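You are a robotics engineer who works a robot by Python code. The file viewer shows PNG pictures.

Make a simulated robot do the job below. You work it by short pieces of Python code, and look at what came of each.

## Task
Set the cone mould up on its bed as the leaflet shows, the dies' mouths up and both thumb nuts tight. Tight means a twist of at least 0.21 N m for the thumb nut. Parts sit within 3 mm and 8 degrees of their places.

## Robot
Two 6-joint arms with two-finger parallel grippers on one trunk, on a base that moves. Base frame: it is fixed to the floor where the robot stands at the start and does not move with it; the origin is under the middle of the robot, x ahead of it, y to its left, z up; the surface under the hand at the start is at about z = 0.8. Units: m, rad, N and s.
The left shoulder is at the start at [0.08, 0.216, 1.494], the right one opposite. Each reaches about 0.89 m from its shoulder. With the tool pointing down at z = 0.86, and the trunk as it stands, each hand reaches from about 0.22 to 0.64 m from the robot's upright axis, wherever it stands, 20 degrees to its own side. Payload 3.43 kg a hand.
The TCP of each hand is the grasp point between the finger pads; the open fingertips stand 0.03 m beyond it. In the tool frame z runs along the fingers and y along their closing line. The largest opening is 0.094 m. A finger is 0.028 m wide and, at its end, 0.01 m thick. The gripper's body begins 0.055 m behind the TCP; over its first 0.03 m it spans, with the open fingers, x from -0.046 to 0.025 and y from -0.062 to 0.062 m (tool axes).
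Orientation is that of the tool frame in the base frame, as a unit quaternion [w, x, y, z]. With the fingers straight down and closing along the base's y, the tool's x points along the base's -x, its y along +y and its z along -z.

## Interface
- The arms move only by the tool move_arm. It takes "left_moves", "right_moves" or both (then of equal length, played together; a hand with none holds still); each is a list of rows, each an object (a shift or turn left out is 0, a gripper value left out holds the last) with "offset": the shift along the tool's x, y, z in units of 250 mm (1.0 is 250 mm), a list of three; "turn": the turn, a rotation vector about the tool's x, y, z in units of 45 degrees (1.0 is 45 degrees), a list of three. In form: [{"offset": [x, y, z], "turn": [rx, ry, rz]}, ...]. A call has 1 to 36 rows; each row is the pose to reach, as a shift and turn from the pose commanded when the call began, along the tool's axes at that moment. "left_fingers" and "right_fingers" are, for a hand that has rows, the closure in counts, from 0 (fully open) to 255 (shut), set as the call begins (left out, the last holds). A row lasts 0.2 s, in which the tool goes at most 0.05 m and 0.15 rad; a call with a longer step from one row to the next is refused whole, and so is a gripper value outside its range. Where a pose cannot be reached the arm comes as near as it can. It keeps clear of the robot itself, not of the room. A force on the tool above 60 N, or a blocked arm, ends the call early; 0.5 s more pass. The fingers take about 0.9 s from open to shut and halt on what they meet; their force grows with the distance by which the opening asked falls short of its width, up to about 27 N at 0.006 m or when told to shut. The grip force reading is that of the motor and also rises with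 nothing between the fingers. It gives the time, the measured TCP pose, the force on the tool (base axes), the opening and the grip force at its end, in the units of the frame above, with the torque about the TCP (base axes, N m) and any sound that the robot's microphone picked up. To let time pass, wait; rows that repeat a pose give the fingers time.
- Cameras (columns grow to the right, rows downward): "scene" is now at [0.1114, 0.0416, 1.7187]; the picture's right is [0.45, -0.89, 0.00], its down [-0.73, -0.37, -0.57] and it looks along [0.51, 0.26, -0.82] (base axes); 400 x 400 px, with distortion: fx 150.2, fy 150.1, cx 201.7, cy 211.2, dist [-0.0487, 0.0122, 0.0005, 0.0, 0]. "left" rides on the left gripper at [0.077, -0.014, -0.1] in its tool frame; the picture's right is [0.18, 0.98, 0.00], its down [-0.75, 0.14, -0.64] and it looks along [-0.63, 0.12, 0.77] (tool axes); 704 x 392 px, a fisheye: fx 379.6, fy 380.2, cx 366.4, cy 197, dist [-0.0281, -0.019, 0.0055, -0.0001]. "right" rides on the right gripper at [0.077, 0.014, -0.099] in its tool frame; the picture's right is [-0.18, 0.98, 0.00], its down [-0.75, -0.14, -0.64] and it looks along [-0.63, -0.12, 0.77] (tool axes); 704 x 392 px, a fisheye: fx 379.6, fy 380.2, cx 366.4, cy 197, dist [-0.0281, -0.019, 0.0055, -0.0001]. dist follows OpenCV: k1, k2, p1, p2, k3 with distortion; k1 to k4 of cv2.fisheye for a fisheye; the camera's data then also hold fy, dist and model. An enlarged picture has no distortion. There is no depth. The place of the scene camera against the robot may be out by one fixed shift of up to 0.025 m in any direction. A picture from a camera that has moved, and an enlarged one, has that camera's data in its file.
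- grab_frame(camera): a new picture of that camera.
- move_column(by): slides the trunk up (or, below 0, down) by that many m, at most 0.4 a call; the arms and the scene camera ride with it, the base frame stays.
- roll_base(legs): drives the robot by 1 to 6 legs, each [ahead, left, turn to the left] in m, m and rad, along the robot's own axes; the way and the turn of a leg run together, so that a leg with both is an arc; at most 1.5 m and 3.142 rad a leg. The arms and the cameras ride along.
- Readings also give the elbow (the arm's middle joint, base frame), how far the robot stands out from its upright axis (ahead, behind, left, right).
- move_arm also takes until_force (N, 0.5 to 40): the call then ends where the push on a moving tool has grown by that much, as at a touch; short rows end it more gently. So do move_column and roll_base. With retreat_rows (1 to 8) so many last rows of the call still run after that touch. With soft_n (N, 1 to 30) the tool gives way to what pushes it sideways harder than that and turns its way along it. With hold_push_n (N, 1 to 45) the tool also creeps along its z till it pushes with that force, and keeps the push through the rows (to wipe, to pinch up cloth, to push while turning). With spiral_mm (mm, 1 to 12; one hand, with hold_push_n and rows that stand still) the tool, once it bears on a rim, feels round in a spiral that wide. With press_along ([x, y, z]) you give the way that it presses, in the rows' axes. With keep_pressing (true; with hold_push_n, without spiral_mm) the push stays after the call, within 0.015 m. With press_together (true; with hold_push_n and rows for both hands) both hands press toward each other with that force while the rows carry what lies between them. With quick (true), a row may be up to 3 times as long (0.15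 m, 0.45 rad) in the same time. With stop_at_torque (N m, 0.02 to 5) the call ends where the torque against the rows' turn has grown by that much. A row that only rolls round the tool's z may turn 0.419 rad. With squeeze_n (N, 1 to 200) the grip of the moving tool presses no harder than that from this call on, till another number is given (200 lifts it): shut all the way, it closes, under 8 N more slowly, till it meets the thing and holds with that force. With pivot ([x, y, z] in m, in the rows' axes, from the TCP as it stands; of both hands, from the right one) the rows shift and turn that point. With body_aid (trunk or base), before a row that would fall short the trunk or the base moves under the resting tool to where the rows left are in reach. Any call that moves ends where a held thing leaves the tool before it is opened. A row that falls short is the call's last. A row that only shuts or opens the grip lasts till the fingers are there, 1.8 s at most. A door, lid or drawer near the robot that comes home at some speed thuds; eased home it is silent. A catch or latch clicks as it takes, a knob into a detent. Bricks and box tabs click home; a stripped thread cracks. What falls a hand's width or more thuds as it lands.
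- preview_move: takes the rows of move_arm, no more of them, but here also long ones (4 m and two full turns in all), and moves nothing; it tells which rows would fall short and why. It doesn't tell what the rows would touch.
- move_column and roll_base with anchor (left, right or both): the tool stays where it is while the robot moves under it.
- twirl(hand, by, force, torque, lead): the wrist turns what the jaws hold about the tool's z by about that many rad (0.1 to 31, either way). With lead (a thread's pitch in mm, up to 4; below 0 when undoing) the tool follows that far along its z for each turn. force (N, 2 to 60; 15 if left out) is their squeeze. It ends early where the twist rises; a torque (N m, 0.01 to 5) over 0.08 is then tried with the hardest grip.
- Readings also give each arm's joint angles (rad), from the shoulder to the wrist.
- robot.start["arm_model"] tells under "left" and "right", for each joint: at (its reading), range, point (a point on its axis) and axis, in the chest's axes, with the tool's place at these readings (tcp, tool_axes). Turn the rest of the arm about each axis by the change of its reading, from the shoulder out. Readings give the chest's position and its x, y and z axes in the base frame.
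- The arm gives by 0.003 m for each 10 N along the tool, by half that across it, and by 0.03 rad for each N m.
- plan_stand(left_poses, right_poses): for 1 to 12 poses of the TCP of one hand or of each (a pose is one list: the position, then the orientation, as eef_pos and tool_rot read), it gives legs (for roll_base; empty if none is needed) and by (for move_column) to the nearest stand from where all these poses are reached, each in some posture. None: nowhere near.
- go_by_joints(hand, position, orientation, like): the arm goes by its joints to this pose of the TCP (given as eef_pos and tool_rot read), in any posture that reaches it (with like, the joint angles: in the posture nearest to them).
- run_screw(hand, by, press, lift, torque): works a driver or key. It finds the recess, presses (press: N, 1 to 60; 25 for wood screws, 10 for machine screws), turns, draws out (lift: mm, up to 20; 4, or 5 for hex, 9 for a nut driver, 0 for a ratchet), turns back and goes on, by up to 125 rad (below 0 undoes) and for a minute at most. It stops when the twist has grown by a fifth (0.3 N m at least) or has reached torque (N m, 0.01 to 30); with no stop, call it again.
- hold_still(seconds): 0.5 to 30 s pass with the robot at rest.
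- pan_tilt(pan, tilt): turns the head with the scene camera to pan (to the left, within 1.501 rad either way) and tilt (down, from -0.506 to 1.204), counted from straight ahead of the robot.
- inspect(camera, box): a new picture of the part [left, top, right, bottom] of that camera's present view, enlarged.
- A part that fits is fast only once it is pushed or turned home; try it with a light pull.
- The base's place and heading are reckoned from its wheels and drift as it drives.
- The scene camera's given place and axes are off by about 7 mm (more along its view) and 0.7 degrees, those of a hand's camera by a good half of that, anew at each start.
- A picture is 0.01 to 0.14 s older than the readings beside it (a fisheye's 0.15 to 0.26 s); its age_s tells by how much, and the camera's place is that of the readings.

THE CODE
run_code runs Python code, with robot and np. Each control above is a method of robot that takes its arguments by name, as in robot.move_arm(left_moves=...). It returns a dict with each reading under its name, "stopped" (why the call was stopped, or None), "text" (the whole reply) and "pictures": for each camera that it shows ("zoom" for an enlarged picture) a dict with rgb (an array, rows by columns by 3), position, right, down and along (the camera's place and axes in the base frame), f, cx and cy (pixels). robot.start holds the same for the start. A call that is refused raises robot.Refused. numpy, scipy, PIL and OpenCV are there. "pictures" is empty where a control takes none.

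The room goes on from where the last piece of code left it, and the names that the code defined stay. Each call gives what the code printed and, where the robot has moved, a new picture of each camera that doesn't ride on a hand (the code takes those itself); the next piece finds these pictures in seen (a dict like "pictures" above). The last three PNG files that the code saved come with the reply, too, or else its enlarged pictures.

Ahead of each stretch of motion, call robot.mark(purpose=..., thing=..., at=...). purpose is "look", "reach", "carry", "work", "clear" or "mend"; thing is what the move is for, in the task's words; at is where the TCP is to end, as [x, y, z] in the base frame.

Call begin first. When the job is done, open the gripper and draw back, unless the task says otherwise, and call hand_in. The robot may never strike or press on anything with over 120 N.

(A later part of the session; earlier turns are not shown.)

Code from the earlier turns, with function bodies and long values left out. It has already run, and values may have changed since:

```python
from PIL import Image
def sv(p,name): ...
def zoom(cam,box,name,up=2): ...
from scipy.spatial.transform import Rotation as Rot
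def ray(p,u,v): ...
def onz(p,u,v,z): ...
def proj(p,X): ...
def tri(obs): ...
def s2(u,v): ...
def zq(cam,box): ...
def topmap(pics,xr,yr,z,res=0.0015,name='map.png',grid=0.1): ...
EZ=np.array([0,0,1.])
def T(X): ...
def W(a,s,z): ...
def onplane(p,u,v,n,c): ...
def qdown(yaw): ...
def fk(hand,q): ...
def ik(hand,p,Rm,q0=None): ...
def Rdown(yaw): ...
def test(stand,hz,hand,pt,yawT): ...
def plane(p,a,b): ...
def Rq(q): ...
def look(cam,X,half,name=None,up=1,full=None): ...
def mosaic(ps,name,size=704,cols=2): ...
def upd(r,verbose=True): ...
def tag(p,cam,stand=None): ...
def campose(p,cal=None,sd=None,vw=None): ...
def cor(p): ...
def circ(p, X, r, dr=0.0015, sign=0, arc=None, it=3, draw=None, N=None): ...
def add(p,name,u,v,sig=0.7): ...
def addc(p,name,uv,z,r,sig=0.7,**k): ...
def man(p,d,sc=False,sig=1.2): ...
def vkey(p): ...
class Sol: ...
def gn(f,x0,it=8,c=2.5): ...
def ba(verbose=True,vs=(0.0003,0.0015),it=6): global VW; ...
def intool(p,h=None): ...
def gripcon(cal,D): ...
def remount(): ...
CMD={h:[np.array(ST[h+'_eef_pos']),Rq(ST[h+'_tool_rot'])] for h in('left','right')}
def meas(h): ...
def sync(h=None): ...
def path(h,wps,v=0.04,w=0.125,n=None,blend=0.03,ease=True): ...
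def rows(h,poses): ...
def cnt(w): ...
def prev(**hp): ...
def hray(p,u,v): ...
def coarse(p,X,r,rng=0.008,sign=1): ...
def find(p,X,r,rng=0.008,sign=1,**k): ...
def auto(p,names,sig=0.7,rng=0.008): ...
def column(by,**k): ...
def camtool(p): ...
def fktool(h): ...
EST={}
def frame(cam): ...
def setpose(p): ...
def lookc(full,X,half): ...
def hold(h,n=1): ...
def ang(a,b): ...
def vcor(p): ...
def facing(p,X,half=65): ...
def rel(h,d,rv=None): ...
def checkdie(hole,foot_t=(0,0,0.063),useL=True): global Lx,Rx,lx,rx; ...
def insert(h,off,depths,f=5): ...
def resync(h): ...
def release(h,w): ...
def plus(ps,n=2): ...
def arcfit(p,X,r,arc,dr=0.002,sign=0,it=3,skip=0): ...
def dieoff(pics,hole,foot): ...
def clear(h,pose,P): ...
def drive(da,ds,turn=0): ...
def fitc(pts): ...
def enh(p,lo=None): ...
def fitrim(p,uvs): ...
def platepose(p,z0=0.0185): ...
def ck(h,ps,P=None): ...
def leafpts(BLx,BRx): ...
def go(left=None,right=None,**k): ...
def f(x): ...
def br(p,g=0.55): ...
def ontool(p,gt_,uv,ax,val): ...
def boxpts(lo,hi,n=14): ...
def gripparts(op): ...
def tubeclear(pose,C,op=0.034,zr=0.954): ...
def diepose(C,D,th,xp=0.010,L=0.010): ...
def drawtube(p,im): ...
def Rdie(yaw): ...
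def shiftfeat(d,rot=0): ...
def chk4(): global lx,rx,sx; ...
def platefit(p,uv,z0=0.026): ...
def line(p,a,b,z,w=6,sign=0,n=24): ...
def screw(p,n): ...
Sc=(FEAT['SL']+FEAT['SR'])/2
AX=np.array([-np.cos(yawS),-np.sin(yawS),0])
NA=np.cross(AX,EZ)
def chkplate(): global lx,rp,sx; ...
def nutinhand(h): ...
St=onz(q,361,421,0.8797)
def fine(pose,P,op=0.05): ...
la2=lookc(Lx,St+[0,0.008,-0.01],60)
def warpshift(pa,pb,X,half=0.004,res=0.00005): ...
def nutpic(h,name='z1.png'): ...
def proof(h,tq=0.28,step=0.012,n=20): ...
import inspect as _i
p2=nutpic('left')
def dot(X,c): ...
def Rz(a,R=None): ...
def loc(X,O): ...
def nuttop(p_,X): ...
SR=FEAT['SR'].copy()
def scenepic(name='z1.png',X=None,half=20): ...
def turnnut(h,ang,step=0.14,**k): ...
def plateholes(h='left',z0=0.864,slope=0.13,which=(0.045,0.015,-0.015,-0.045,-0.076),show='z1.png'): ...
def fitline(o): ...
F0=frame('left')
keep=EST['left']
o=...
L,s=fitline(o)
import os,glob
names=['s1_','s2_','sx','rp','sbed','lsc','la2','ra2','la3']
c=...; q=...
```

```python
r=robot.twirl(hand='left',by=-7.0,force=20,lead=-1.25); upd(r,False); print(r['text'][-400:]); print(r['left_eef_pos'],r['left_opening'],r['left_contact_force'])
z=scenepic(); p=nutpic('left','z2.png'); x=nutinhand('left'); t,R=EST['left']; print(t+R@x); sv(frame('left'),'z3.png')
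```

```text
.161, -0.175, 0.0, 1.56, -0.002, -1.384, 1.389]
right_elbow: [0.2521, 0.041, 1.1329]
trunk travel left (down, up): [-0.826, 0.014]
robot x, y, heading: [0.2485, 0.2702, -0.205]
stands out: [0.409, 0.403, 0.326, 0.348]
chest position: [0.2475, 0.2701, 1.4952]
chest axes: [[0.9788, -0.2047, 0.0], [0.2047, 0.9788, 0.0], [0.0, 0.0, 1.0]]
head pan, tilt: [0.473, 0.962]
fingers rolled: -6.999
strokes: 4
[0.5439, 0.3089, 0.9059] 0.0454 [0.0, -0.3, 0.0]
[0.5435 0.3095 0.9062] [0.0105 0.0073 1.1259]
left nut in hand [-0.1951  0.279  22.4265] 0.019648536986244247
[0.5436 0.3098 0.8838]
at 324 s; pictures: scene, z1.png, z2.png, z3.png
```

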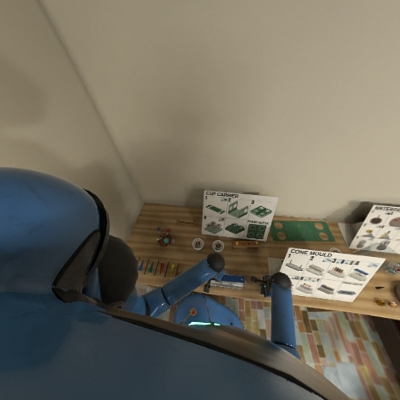

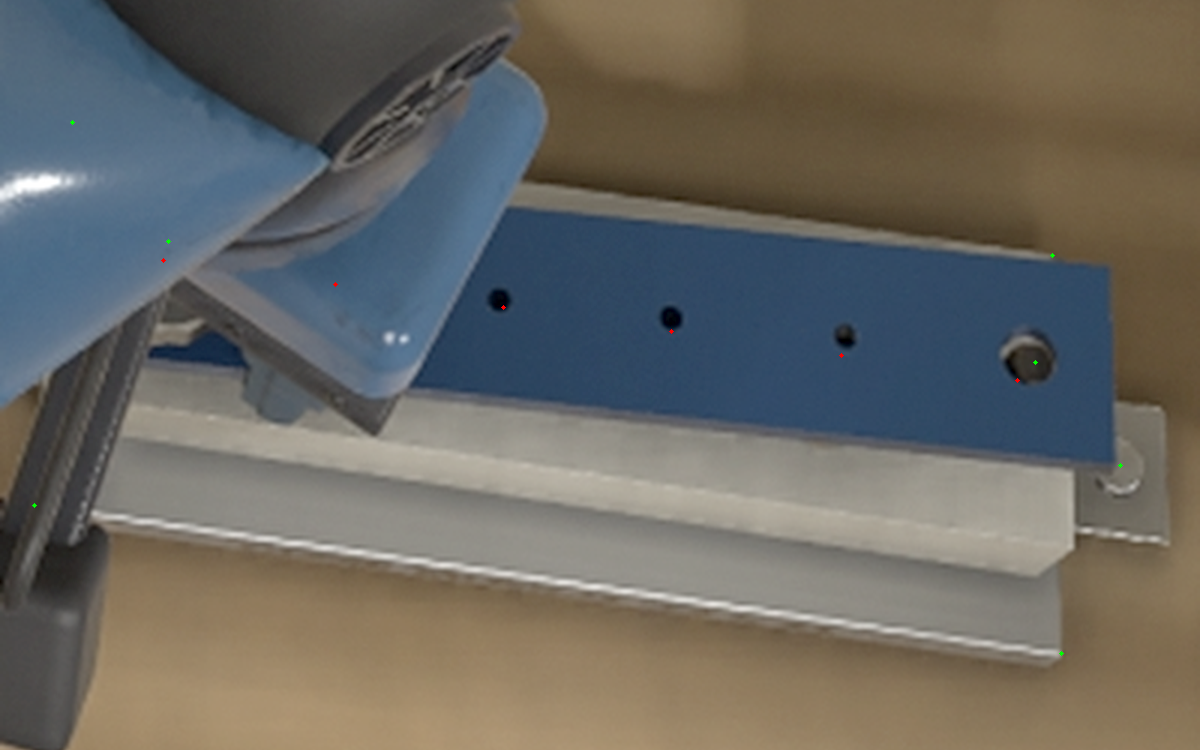

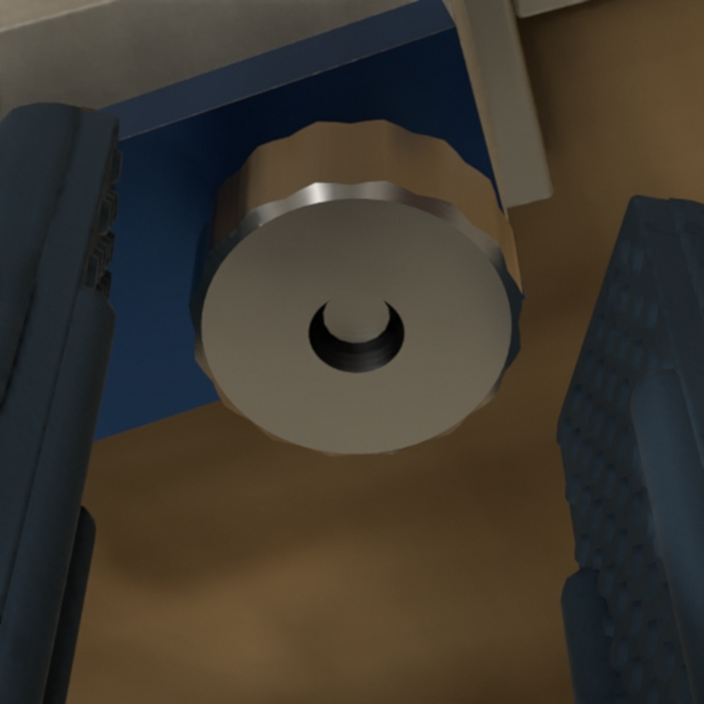

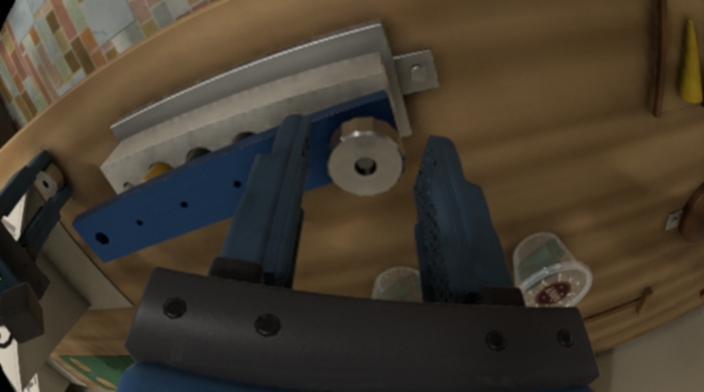

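```python
o3=plateholes(which=(0.015,-0.015,-0.045,-0.076),slope=0.155,z0=0.866); L,s=fitline(o3[:3]); print(s.x)
for d in (0.076,0.061,0.056,0.045,-0.045,-0.076): print(d,loc(L(d),Sc))
ims=[]
for i in range(6):
    ps_=frame('scene'); z=lookc(ps_,SR,6); ims.append(z['rgb'].astype(float))
im=np.clip((np.mean(ims,0)/255)**0.6*255,0,255).astype(np.uint8)
pl=frame('left'); za=lookc(pl,SR-[0,0,0.012],45); print(z['f'])
mosaic([im,np.clip((za['rgb']/255)**0.6*255,0,255).astype(np.uint8)],'z2.png')
```

```text
0.015 r 2.1 0.094 on axis [17.67  0.   -3.87] at d [15.    2.61 -8.1 ]
-0.015 r 2.12 0.1 on axis [-11.3   -0.     0.88] at d [-15.     2.66  -3.27]
-0.045 r 2.14 0.125 on axis [-40.17  -0.     5.76] at d [-45.     2.74   1.64]
-0.076 r 5.0 0.319 on axis [-70.02   0.    10.61] at d [-76.     2.79   6.59]
[ 0.5538  0.2357  0.8754 -0.0007 -0.1653]
0.076 [ 76.06   1.7  -16.67]
0.061 [ 61.26   1.71 -14.22]
0.056 [ 56.33   1.72 -13.41]
0.045 [ 45.47   1.72 -11.61]
-0.045 [-43.32   1.78   3.06]
-0.076 [-73.91   1.8    8.12]
2151.2
at 324 s; pictures: z1.png, z2.png
```

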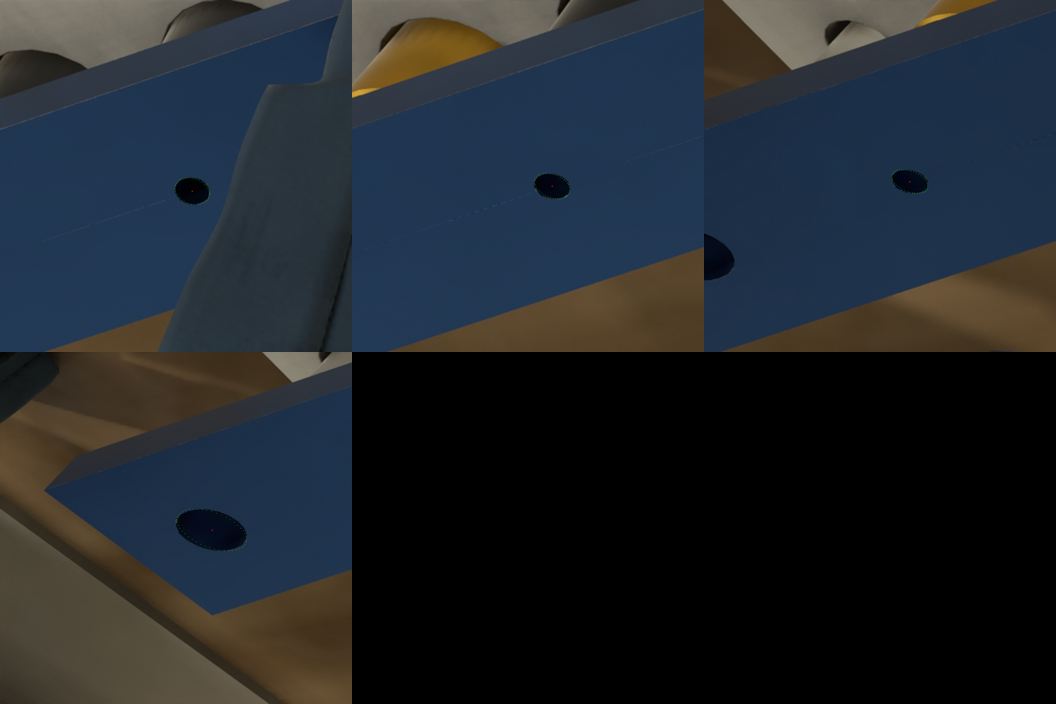

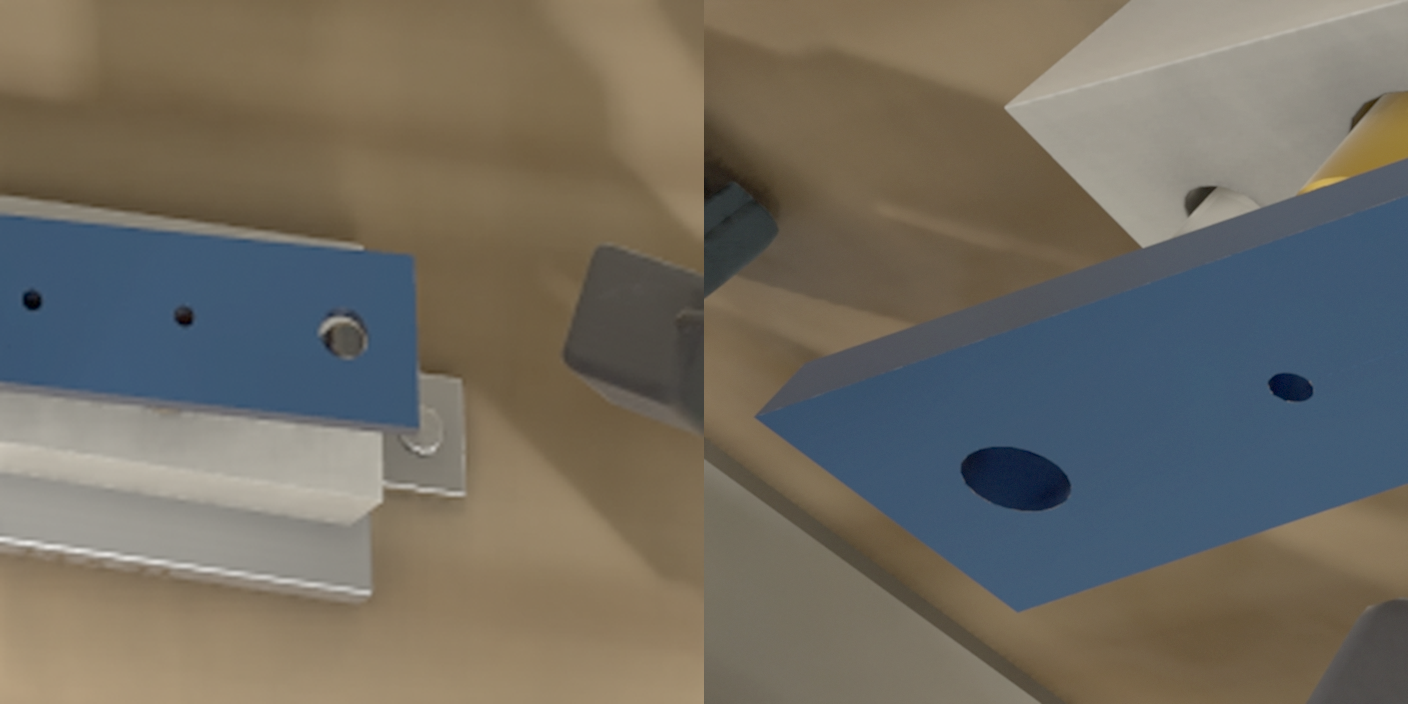

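```python
resync('left'); p0=CMD['left'][0]
PP=Sc+AX*0.015+NA*0.001; PP[2]=0.914
robot.mark(purpose='mend',thing='plate',at=[PP[0],PP[1],0.897])
ps=path('left',[(p0+[0,0,0.024],Rz(1.3)),([PP[0],PP[1],0.930],Rz(np.pi/2)),(PP,None)],v=0.025,blend=0.008)
r=go(left=plus(ps,1))
resync('left'); print(loc(CMD['left'][0],Sc)); z0=CMD['left'][0][2]; n=12; dz=z0-0.8965
r=go(left=[rel('left',-AX*0.0035*(i+1)/n-EZ*dz*(i+1)/n) for i in range(n)],until_force=10)
print(r['text'][-300:])
z=scenepic(); sv(frame('left'),'z2.png'); print(EST['left'][0])
```

```text
t 325.4 stopped: None chest z 1.4951 {"left joints allow a turn about the tool's z of": [4.014, -1.92]}
  left [0.5487 0.2506 0.9139] err mm [-2.5  1.2 -0.1] mrad [ 4. -4. -4.] F [0.2, 0.4, -0.5] M [0.01, 0.0, 0.0] open 0.0454 grip 0.0
[15.7  -0.88 34.59]
t 327.1 stopped: stopped in row 6 (left hand): the force on the tool changed by as much as was asked; the commanded pose now lies on the row's line, as far along as the tool got chest z 1.4944 {"left joints allow a turn about the tool's z of": [4.014, -1.92], 'stopped in row 6 (left hand)': "the force on the tool changed by as much as was asked; the commanded pose now lies on the row's line, as far along as the tool got"}
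  left [0.5507 0.2467 0.9094] err mm [ 1.   0.3 12.9] mrad [ 2.  1. -3.] F [0.9, -0.4, -0.4] M [0.01, -0.02, 0.01] open 0.0454 grip 0.1
, 0.2698, 1.4944]
chest axes: [[0.9788, -0.2049, -0.0004], [0.2049, 0.9788, 0.0002], [0.0004, -0.0003, 1.0]]
head pan, tilt: [0.473, 0.962]
stopped in row 6 (left hand): the force on the tool changed by as much as was asked; the commanded pose now lies on the row's line, as far along as the tool got
[0.55  0.247 0.909]
at 327 s; pictures: scene, z1.png, z2.png
```

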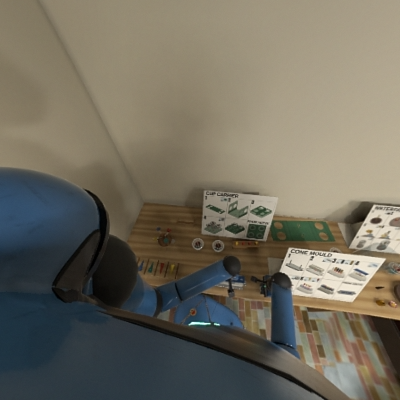

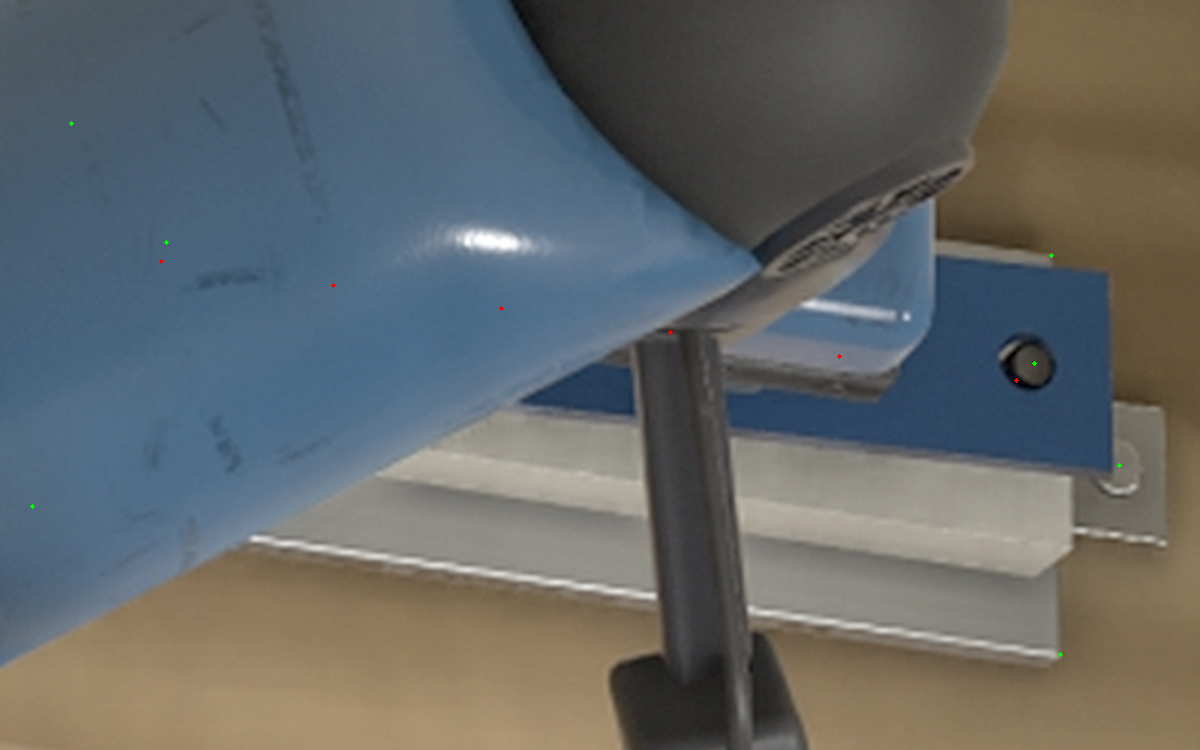

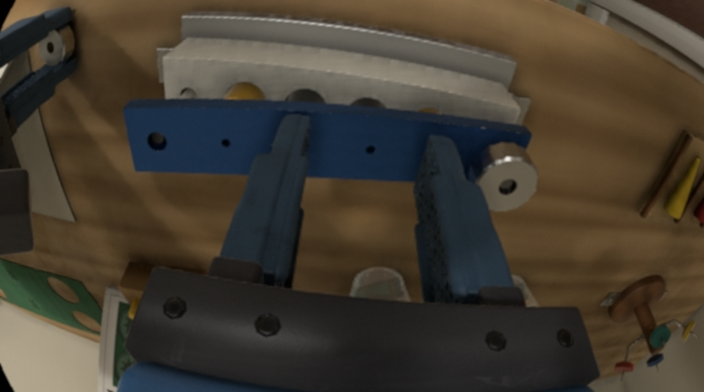

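```python
def gam(p_,g=0.6): return np.clip((p_['rgb']/255)**g*255,0,255).astype(np.uint8)
pl=frame('left'); za=lookc(pl,SR+[0,0,0.003],32); zb=lookc(pl,St-AX*0.008-[0,0,0.02],60); zc=lookc(pl,SR+AX*0.015-[0,0,0.03],60)
ims=[]
for i in range(4):
    ps_=frame('scene'); z=lookc(ps_,SR,6); ims.append(z['rgb'].astype(float))
im=np.clip((np.mean(ims,0)/255)**0.6*255,0,255).astype(np.uint8)
mosaic([gam(za),gam(zb),gam(zc),im[140:250,140:250]],'z1.png')
o4=plateholes(which=(0.015,-0.045,-0.076),slope=0.155,z0=0.866,show=None); L,s=fitline(o4); print(s.x)
for d in (0.076,0.056,-0.076): print(d,loc(L(d),Sc))
```

```text
0.015 r 1.97 0.062 on axis [15.16 -0.   -6.02] at d [15.   -0.81 -4.75]
-0.045 r 2.02 0.06 on axis [-43.43   0.     2.09] at d [-45.     3.11  -2.47]
-0.076 r 4.69 0.152 on axis [-73.71   0.     6.46] at d [-76.     2.64   2.72]
[ 0.5534  0.2351  0.8738  0.0019 -0.1431]
0.076 [ 75.79   1.38 -16.66]
0.056 [ 55.99   1.34 -13.83]
-0.076 [-74.68   1.09   4.87]
at 327 s; pictures: z1.png
```

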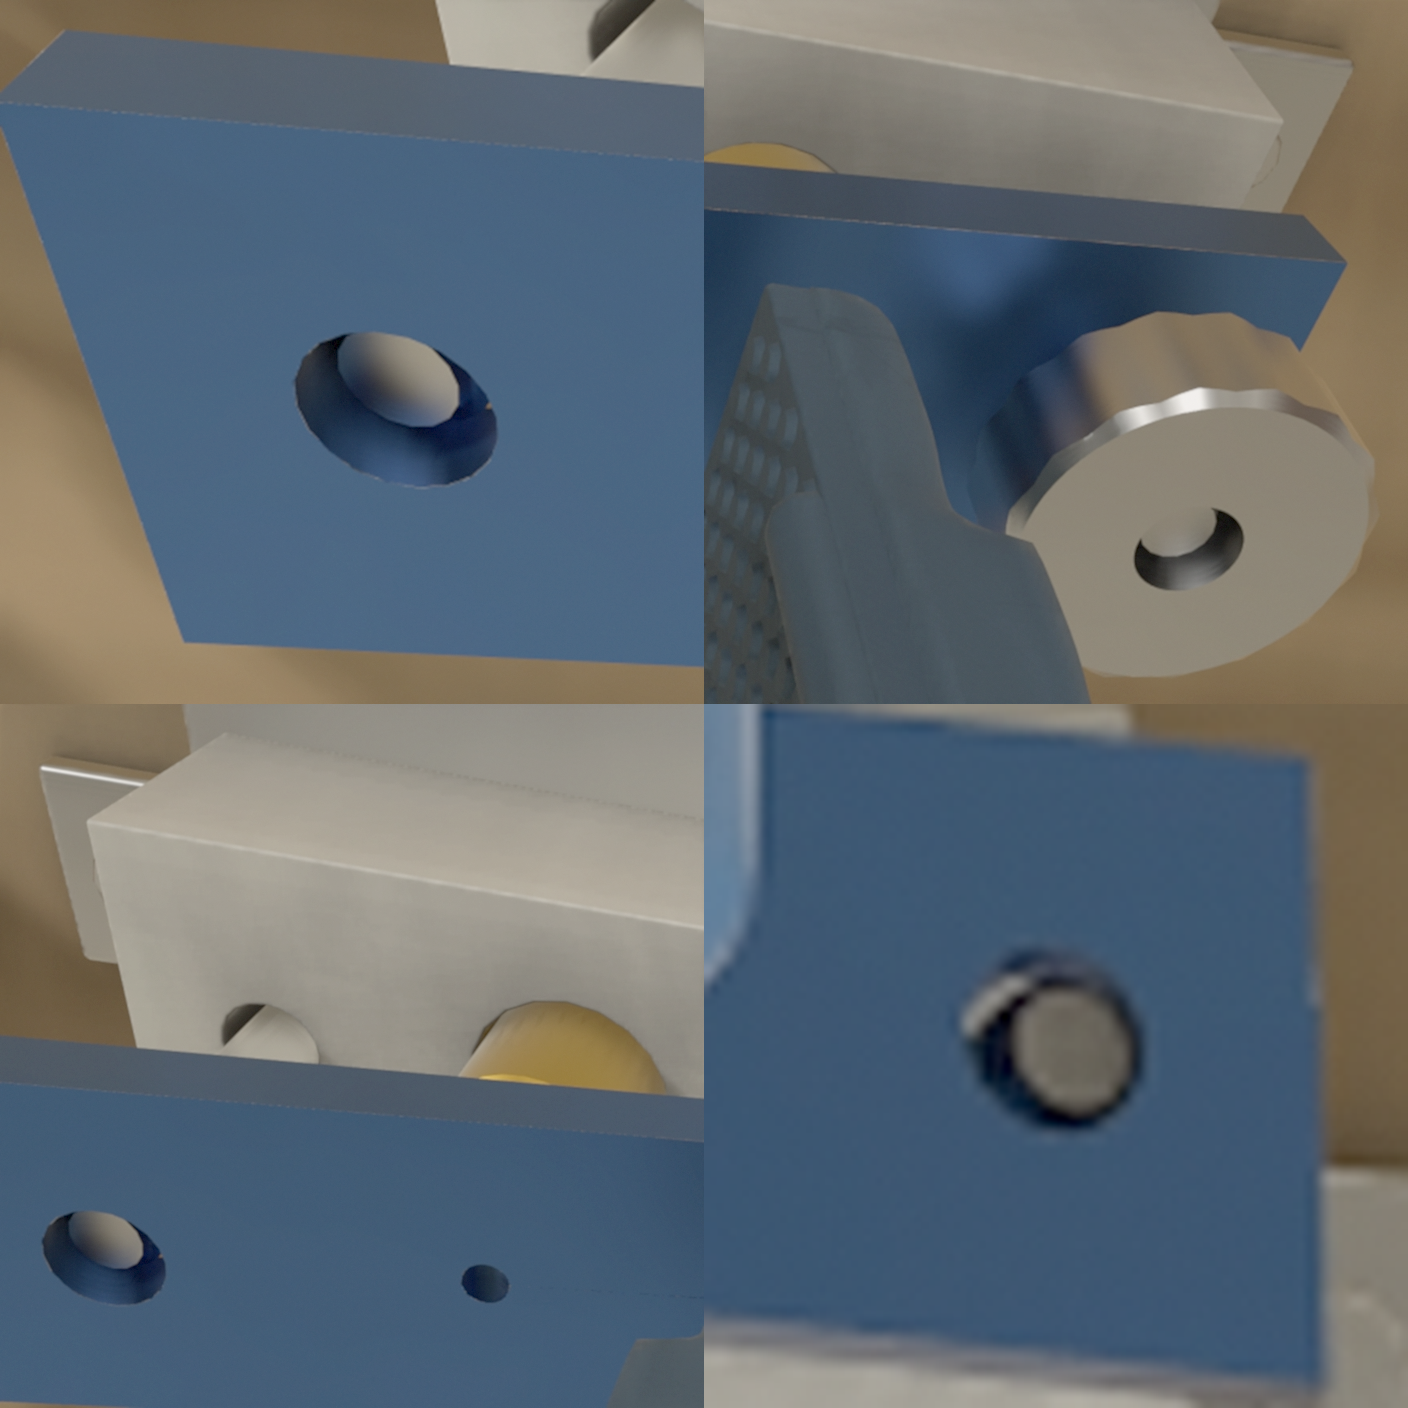

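```python
resync('left')
offs=[(0.5,0),(1.5,0),(2.5,0.8),(3,1.2),(3.2,0),(3.4,-1.0),(3.5,0),(3.5,0),(3.5,0)]
r=go(left=[rel('left',-AX*a*1e-3+NA*b*1e-3) for a,b in offs],hold_push_n=14,gain=0)
print(r['text'][-400:])
z=scenepic(); pl=frame('left'); sv(pl,'z2.png'); print(EST['left'][0])
za=lookc(pl,SR+[0,0,-0.003],40); zb=lookc(pl,St-AX*0.008-[0,0,0.02],60); mosaic([gam(za),gam(zb)],'z3.png')
```

```text
t 329.2 stopped: None chest z 1.4954 {'left_mean force': [-0.66, 5.61, 13.14], 'right_mean force': [0.42, -0.34, 0.11], "left joints allow a turn about the tool's z of": [4.014, -1.92]}
  left [0.5503 0.2463 0.899 ] err mm [ -0.1   2.8 -10. ] mrad [-3.  2.  3.] F [-1.2, 5.4, 14.3] M [0.04, 0.03, -0.12] open 0.0446 grip 0.1
.389]
right_elbow: [0.2543, 0.043, 1.1299]
left joints allow a turn about the tool's z of: [4.014, -1.92]
trunk travel left (down, up): [-0.827, 0.013]
robot x, y, heading: [0.2485, 0.2702, -0.205]
stands out: [0.408, 0.403, 0.326, 0.348]
chest position: [0.2454, 0.2703, 1.4954]
chest axes: [[0.9788, -0.2048, 0.001], [0.2048, 0.9788, -0.0006], [-0.0008, 0.0008, 1.0]]
head pan, tilt: [0.473, 0.962]
[0.5502 0.2458 0.8985]
at 329 s; pictures: scene, z1.png, z2.png, z3.png
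```

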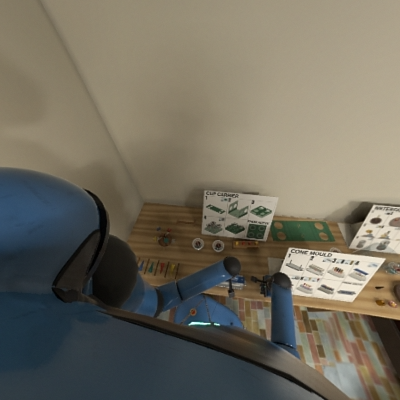

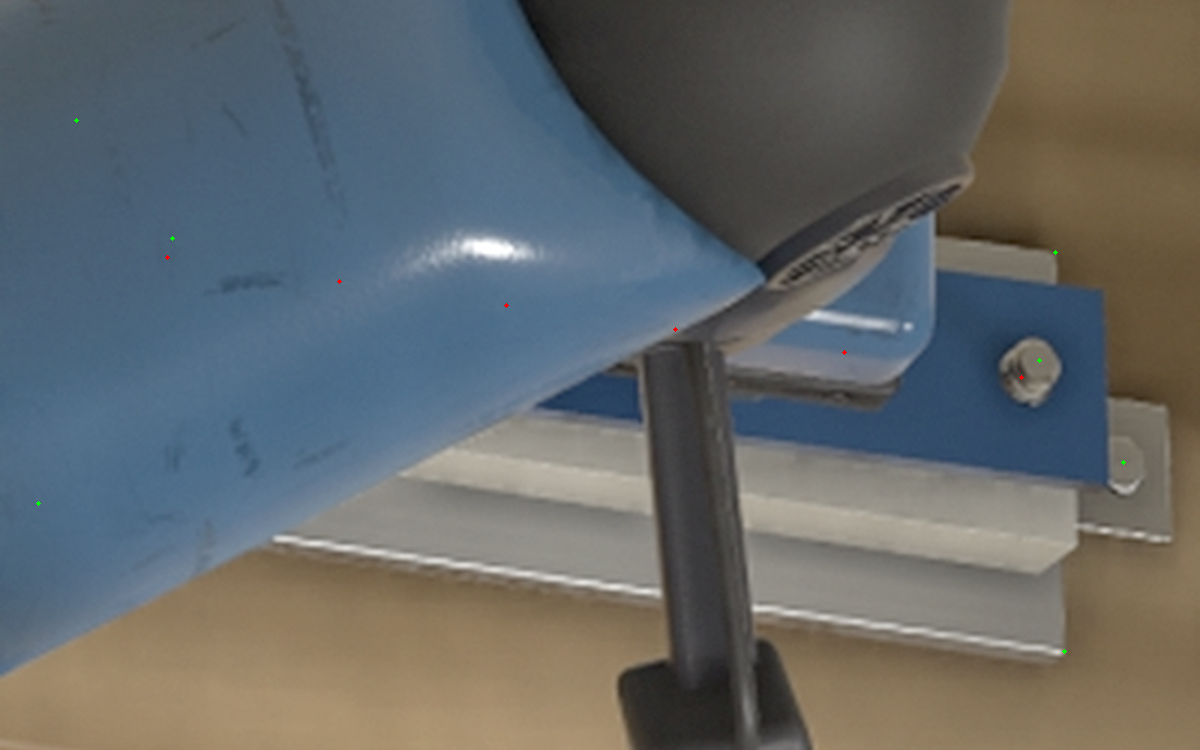

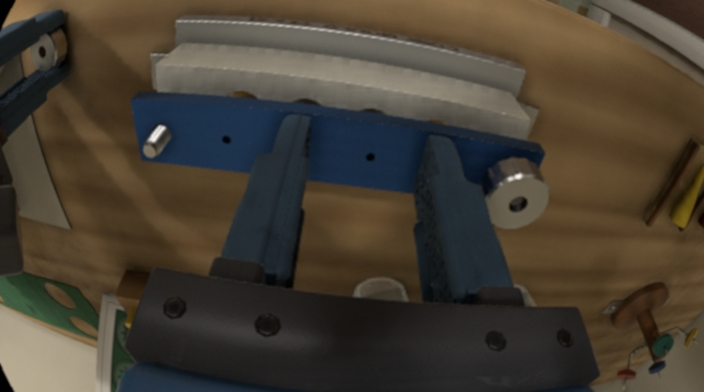

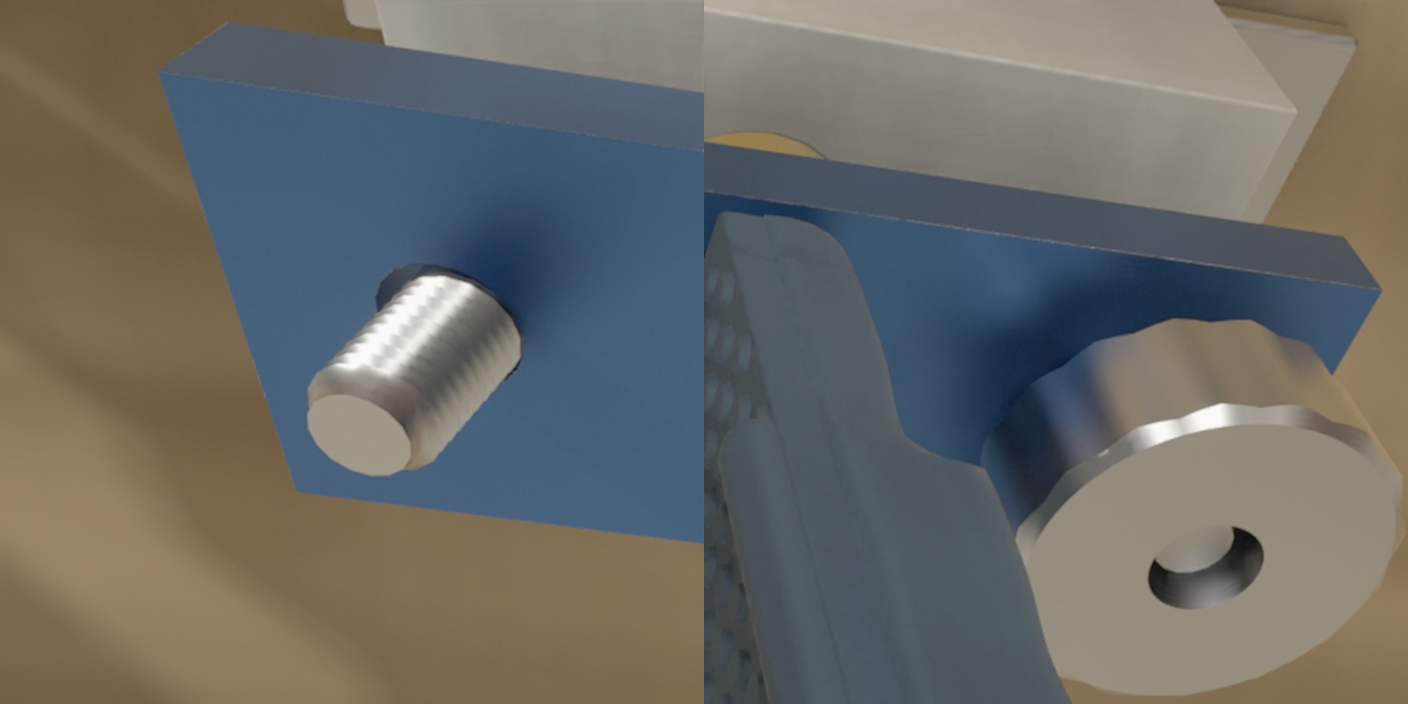

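```python
o5=plateholes(which=(0.015,-0.045),slope=0,z0=0.8665,show=None)
c=o5[0][1]
for z_ in (0.865,0.866,0.867,0.868):
    A,B=[c+(o[2]-c)*(z_-c[2])/(o[2][2]-c[2]) for o in o5]; print(z_,loc(A,Sc),loc(B,Sc),np.linalg.norm(A-B))
q=cor(za); c=q['position']
uv,X,rr,res=circ(za,onz(q,358,435,0.8797),0.003,dr=0.0005); print('right stud top',loc(X,Sc),rr,res)
q=cor(zb); uv,X,rr,res=circ(zb,onz(q,1205-704,567,0.883),0.0044,dr=0.0005); print('nut hole',loc(X,Sc),rr,res, loc(c+(X-c)*0.004365/rr,Sc))
uv,X,rr,res=circ(zb,X,0.014,dr=0.0007); print('nut top face',loc(X,Sc),rr,res)
uv,X,rr,res=circ(zb,onz(q,1192-704,541,0.8797),0.003,dr=0.0004,arc=(-90,110)); print('left stud top',loc(X,Sc),rr,res)
ZA0,ZB0=za,zb
```

```text
0.015 r 2.02 0.02 on axis [ 13.81  -0.   -10.92] at d [ 15.     6.08 -20.08]
-0.045 r 2.02 0.019 on axis [-45.06   0.    -9.97] at d [-45.    -0.12  -9.79]
0.865 [ 14.3    2.51 -14.7 ] [-46.67   3.17 -14.7 ] 0.06098003062968833
0.866 [ 14.17   1.85 -13.7 ] [-46.33   2.5  -13.7 ] 0.06050918577133658
0.867 [ 14.04   1.18 -12.7 ] [-45.99   1.83 -12.7 ] 0.06003834091298477
0.868 [ 13.91   0.52 -11.7 ] [-45.65   1.16 -11.7 ] 0.05956749605463303
right stud top [-77.13   2.93  -0.  ] 0.0030515470937660526 0.01979432680540268
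nut hole [76.45  2.11  3.3 ] 0.00437140292496542 0.018759721928471567 [76.33  1.99  3.46]
nut top face [76.46  2.12  3.3 ] 0.014087952706329947 0.03892916851348186
left stud top [76.73  2.43 -0.  ] 0.003020940137287039 0.02018432794543331
at 329 s; pictures: 716_zoom.png, 717_zoom.png
```

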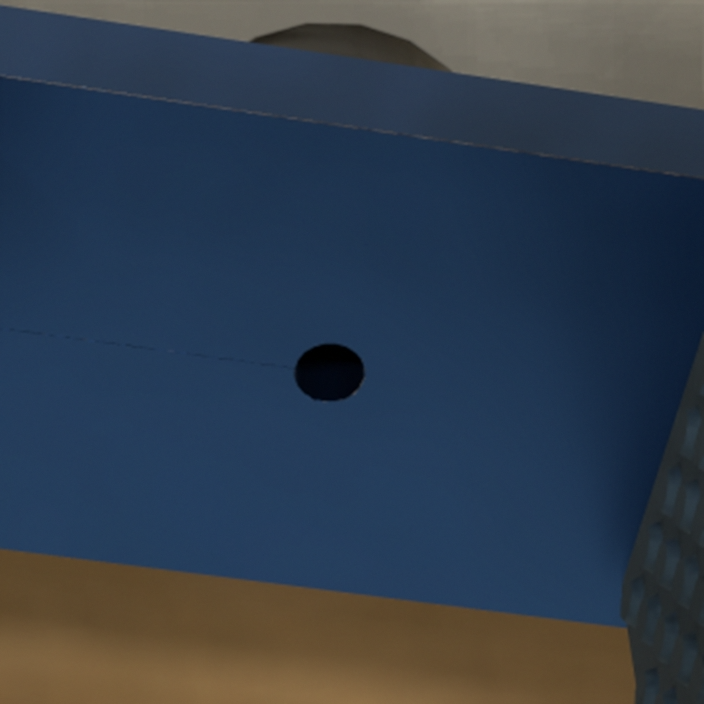

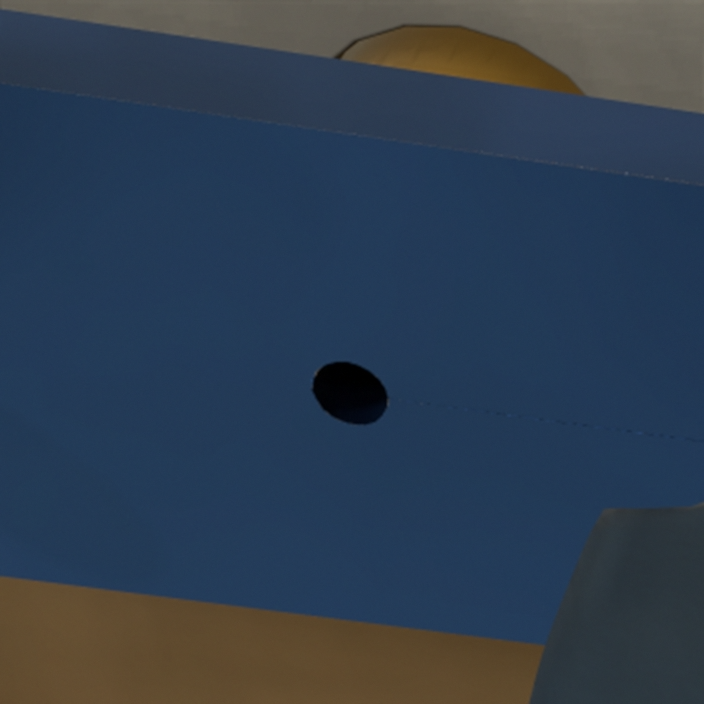

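```python
q=cor(ZB0); c=q['position']
uv,X,rr,res=circ(ZB0,onz(q,1205-704,567,0.8839),0.014,dr=0.0007); O=X; print(loc(O,Sc),rr)
def vdrop(q,Xt,uv):
    o,d=ray(q,*uv); A=np.stack([d,-EZ],1); s=np.linalg.lstsq(A,Xt-o,rcond=None); return s[0][1]*1e3,np.sqrt(s[1])*1e3
for top,bot in (((519,404),(468,318)),((603,406),(550,320))):
    for dz in (0.001,0.0015):
        Xt=onz(q,*top,O[2]-dz); print(dz,'r',np.linalg.norm((Xt-O)[:2]),vdrop(q,Xt,bot))
Xt=onz(q,676,290,0.8671); print('plate',loc(Xt,O),vdrop(q,Xt,(639,238)))
Image.fromarray(gam(ZB0)[260:704,260:704]).resize((1332,1332),Image.LANCZOS).save('z1.png')
```

```text
[75.82  1.43  4.2 ] 0.013973478064937836
0.001 r 0.015204095415985273 (np.float64(-11.369354203008166), array([0.1733]))
0.0015 r 0.014798677173405151 (np.float64(-11.42028672103756), array([0.1741]))
0.001 r 0.015273995414063506 (np.float64(-11.205820345003701), array([0.0042]))
0.0015 r 0.014993060986878191 (np.float64(-11.256020262832264), array([0.0042]))
plate [ 12.64 -17.01 -16.8 ] (np.float64(-7.798551204726488), array([0.0378]))
at 329 s; pictures: z1.png
```

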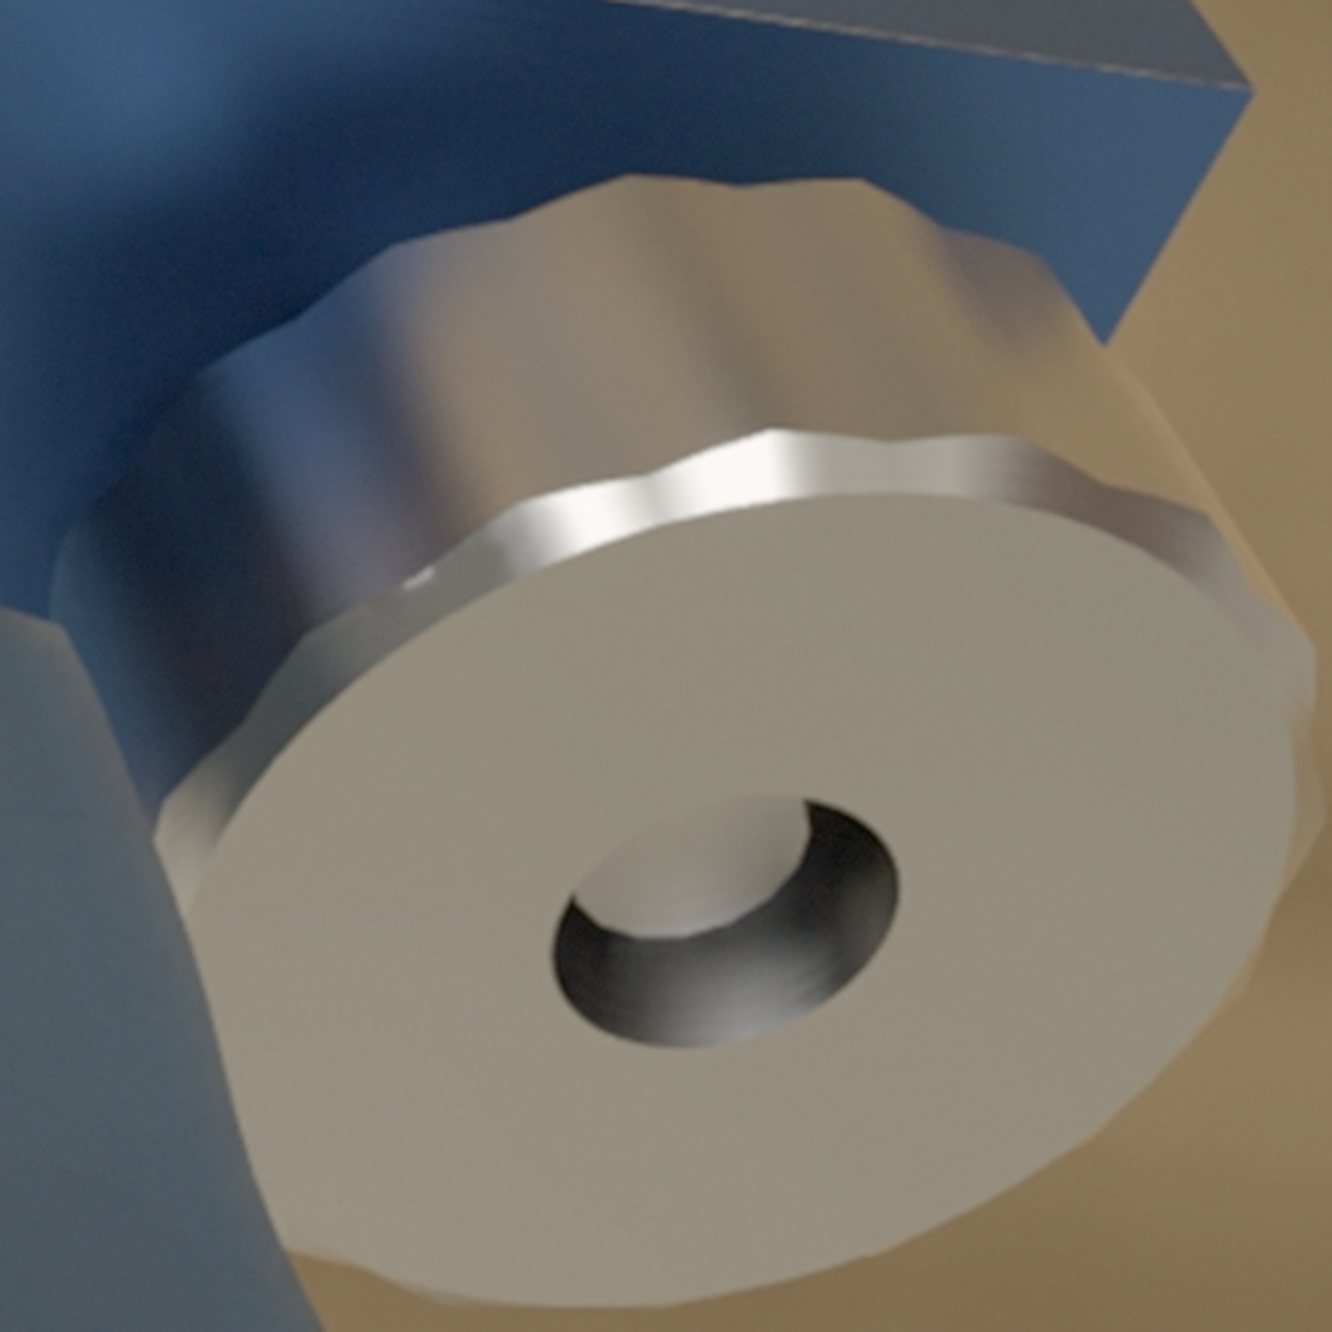

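```python
NL=np.array([0.5434,0.3094,0.9058])
robot.mark(purpose='reach',thing='left thumb nut',at=NL.tolist())
resync('left'); p0=CMD['left'][0]
CMD['left'][0]=p0+np.array([0,-0.001,-0.004])   # the aim lies deeper by the arm's give under 14 N
ps=path('left',[(p0+[0,0,0.032],None),([NL[0],NL[1],0.932],None),(NL+[0,0,0.002],None)],v=0.025,blend=0.008)
r=go(left=plus(ps,2))
p=nutpic('left','z2.png'); x=nutinhand('left'); t,R=EST['left']; print(t+R@x)
o6=plateholes(which=(0.015,-0.015,-0.045),slope=0,z0=0.8665,show=None); L,s=fitline(o6); print(s.x); sv(frame('left'),'z1.png')
```

```text
t 331.1 stopped: None chest z 1.495 {'left_mean force': [0.23, 0.2, -0.52], 'right_mean force': [0.05, -0.05, 0.08], "left joints allow a turn about the tool's z of": [3.84, -2.094]}
  left [0.5455 0.3082 0.9051] err mm [ 2.1 -1.2 -2.7] mrad [ 1. -1.  5.] F [-0.1, 0.3, -0.1] M [0.0, -0.03, -0.01] open 0.0453 grip 0.1
[0.5451 0.308  0.9052] [-0.0003 -0.0013  1.5749]
left nut in hand [ 1.3831  2.5088 21.9156] 0.004179432873546024
[0.5434 0.3103 0.8833]
0.015 r 2.03 0.019 on axis [ 15.01   0.   -11.11] at d [ 15.     0.01 -11.14]
-0.015 r 2.03 0.019 on axis [-14.47  -0.   -10.7 ] at d [-15.     0.57 -11.65]
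-0.045 r 2.02 0.019 on axis [-43.84   0.   -10.26] at d [-45.     0.9  -11.75]
[ 0.5534  0.234   0.8669 -0.0048 -0.0064]
at 331 s; pictures: scene, z2.png, z1.png
```

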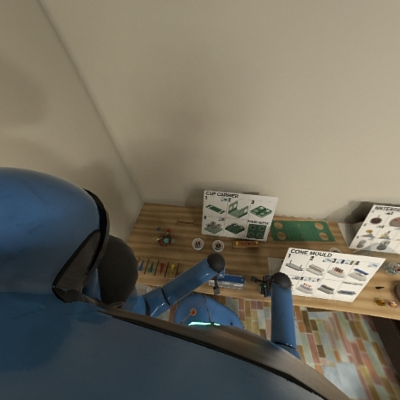

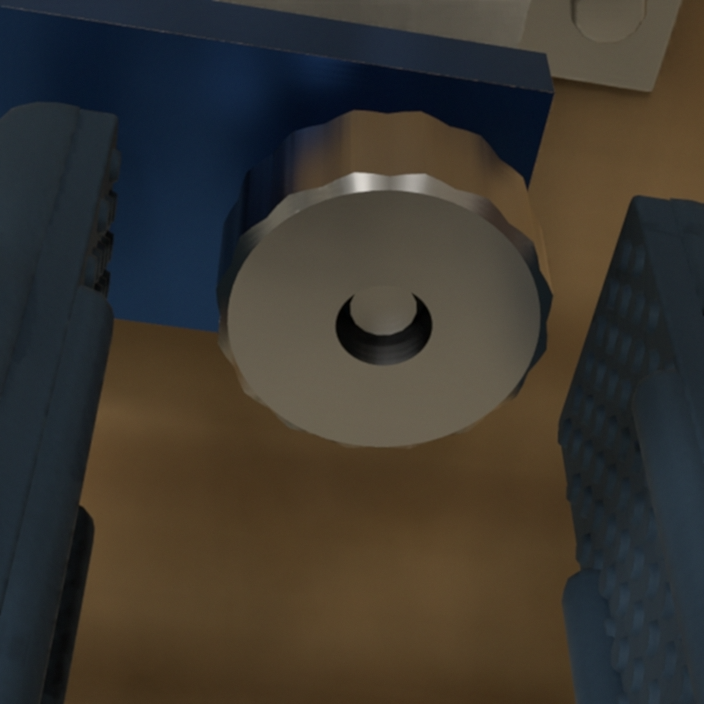

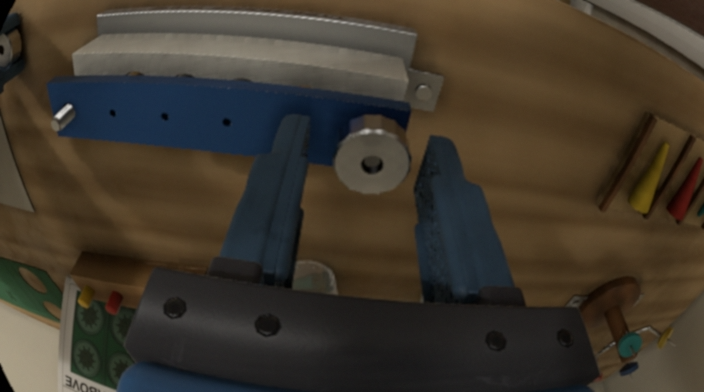

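```python
robot.mark(purpose='work',thing='left thumb nut',at=[0.5434,0.3098,0.904])
def roll(h,ang,step=0.39,**k):
    # pure roll about the tool's z; ang>0 tightens (clockwise from above)
    n=int(np.ceil(abs(ang)/step)); rws=[dict(offset=[0,0,0],turn=[0,0,ang*(i+1)/n/(np.pi/4)]) for i in range(n)]
    r=robot.move_arm(**{h+'_moves':rws},**k); upd(r,False)
    print('roll',ang,'t',r['t'],r['stopped'],r[h+'_eef_pos'],'F',r[h+'_contact_force'],'M',r[h+'_torque'],r[h+'_opening'],r.get(h+" joints allow a turn about the tool's z of"))
    CMD[h]=[CMD[h][0],CMD[h][1]@Rot.from_rotvec([0,0,ang]).as_matrix()]
    return r
t,R=EST['left']; d=R@np.array([x[0],x[1],0]); CMD['left']=[t.copy(),R.copy()]
r=go(left=plus([(t+[d[0],d[1],0.0003],Rz(1.575))],4),left_fingers=255,gain=0.2)
x=nutinhand('left')
assert np.linalg.norm(x[:2])<0.0018
r=roll('left',3.6,step=0.3,stop_at_torque=0.25)
x=nutinhand('left'); sv(frame('left'),'z1.png')
```

```text
t 332.2 stopped: None chest z 1.495 {'left_mean force': [-0.67, -0.28, 0.17], 'right_mean force': [0.18, -0.26, 0.09], "left joints allow a turn about the tool's z of": [3.84, -2.094]}
  left [0.5425 0.3083 0.9063] err mm [-0.9 -2.   0.8] mrad [ 0. -2.  0.] F [-0.6, -0.1, 0.1] M [-0.02, 0.03, 0.01] open 0.0272 grip 26.6
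left nut in hand [-0.4099  0.1663 21.9014] 0.018103580622800056
roll 3.6 t 335.0 None [0.5432, 0.3094, 0.9041] F [0.3, -4.1, 0.7] M [0.0, 0.02, 0.06] 0.0271 [0.175, -5.585]
left nut in hand [-0.7826  0.2413 22.3854] 0.0024696325849346903
at 335 s; pictures: scene, z1.png
```

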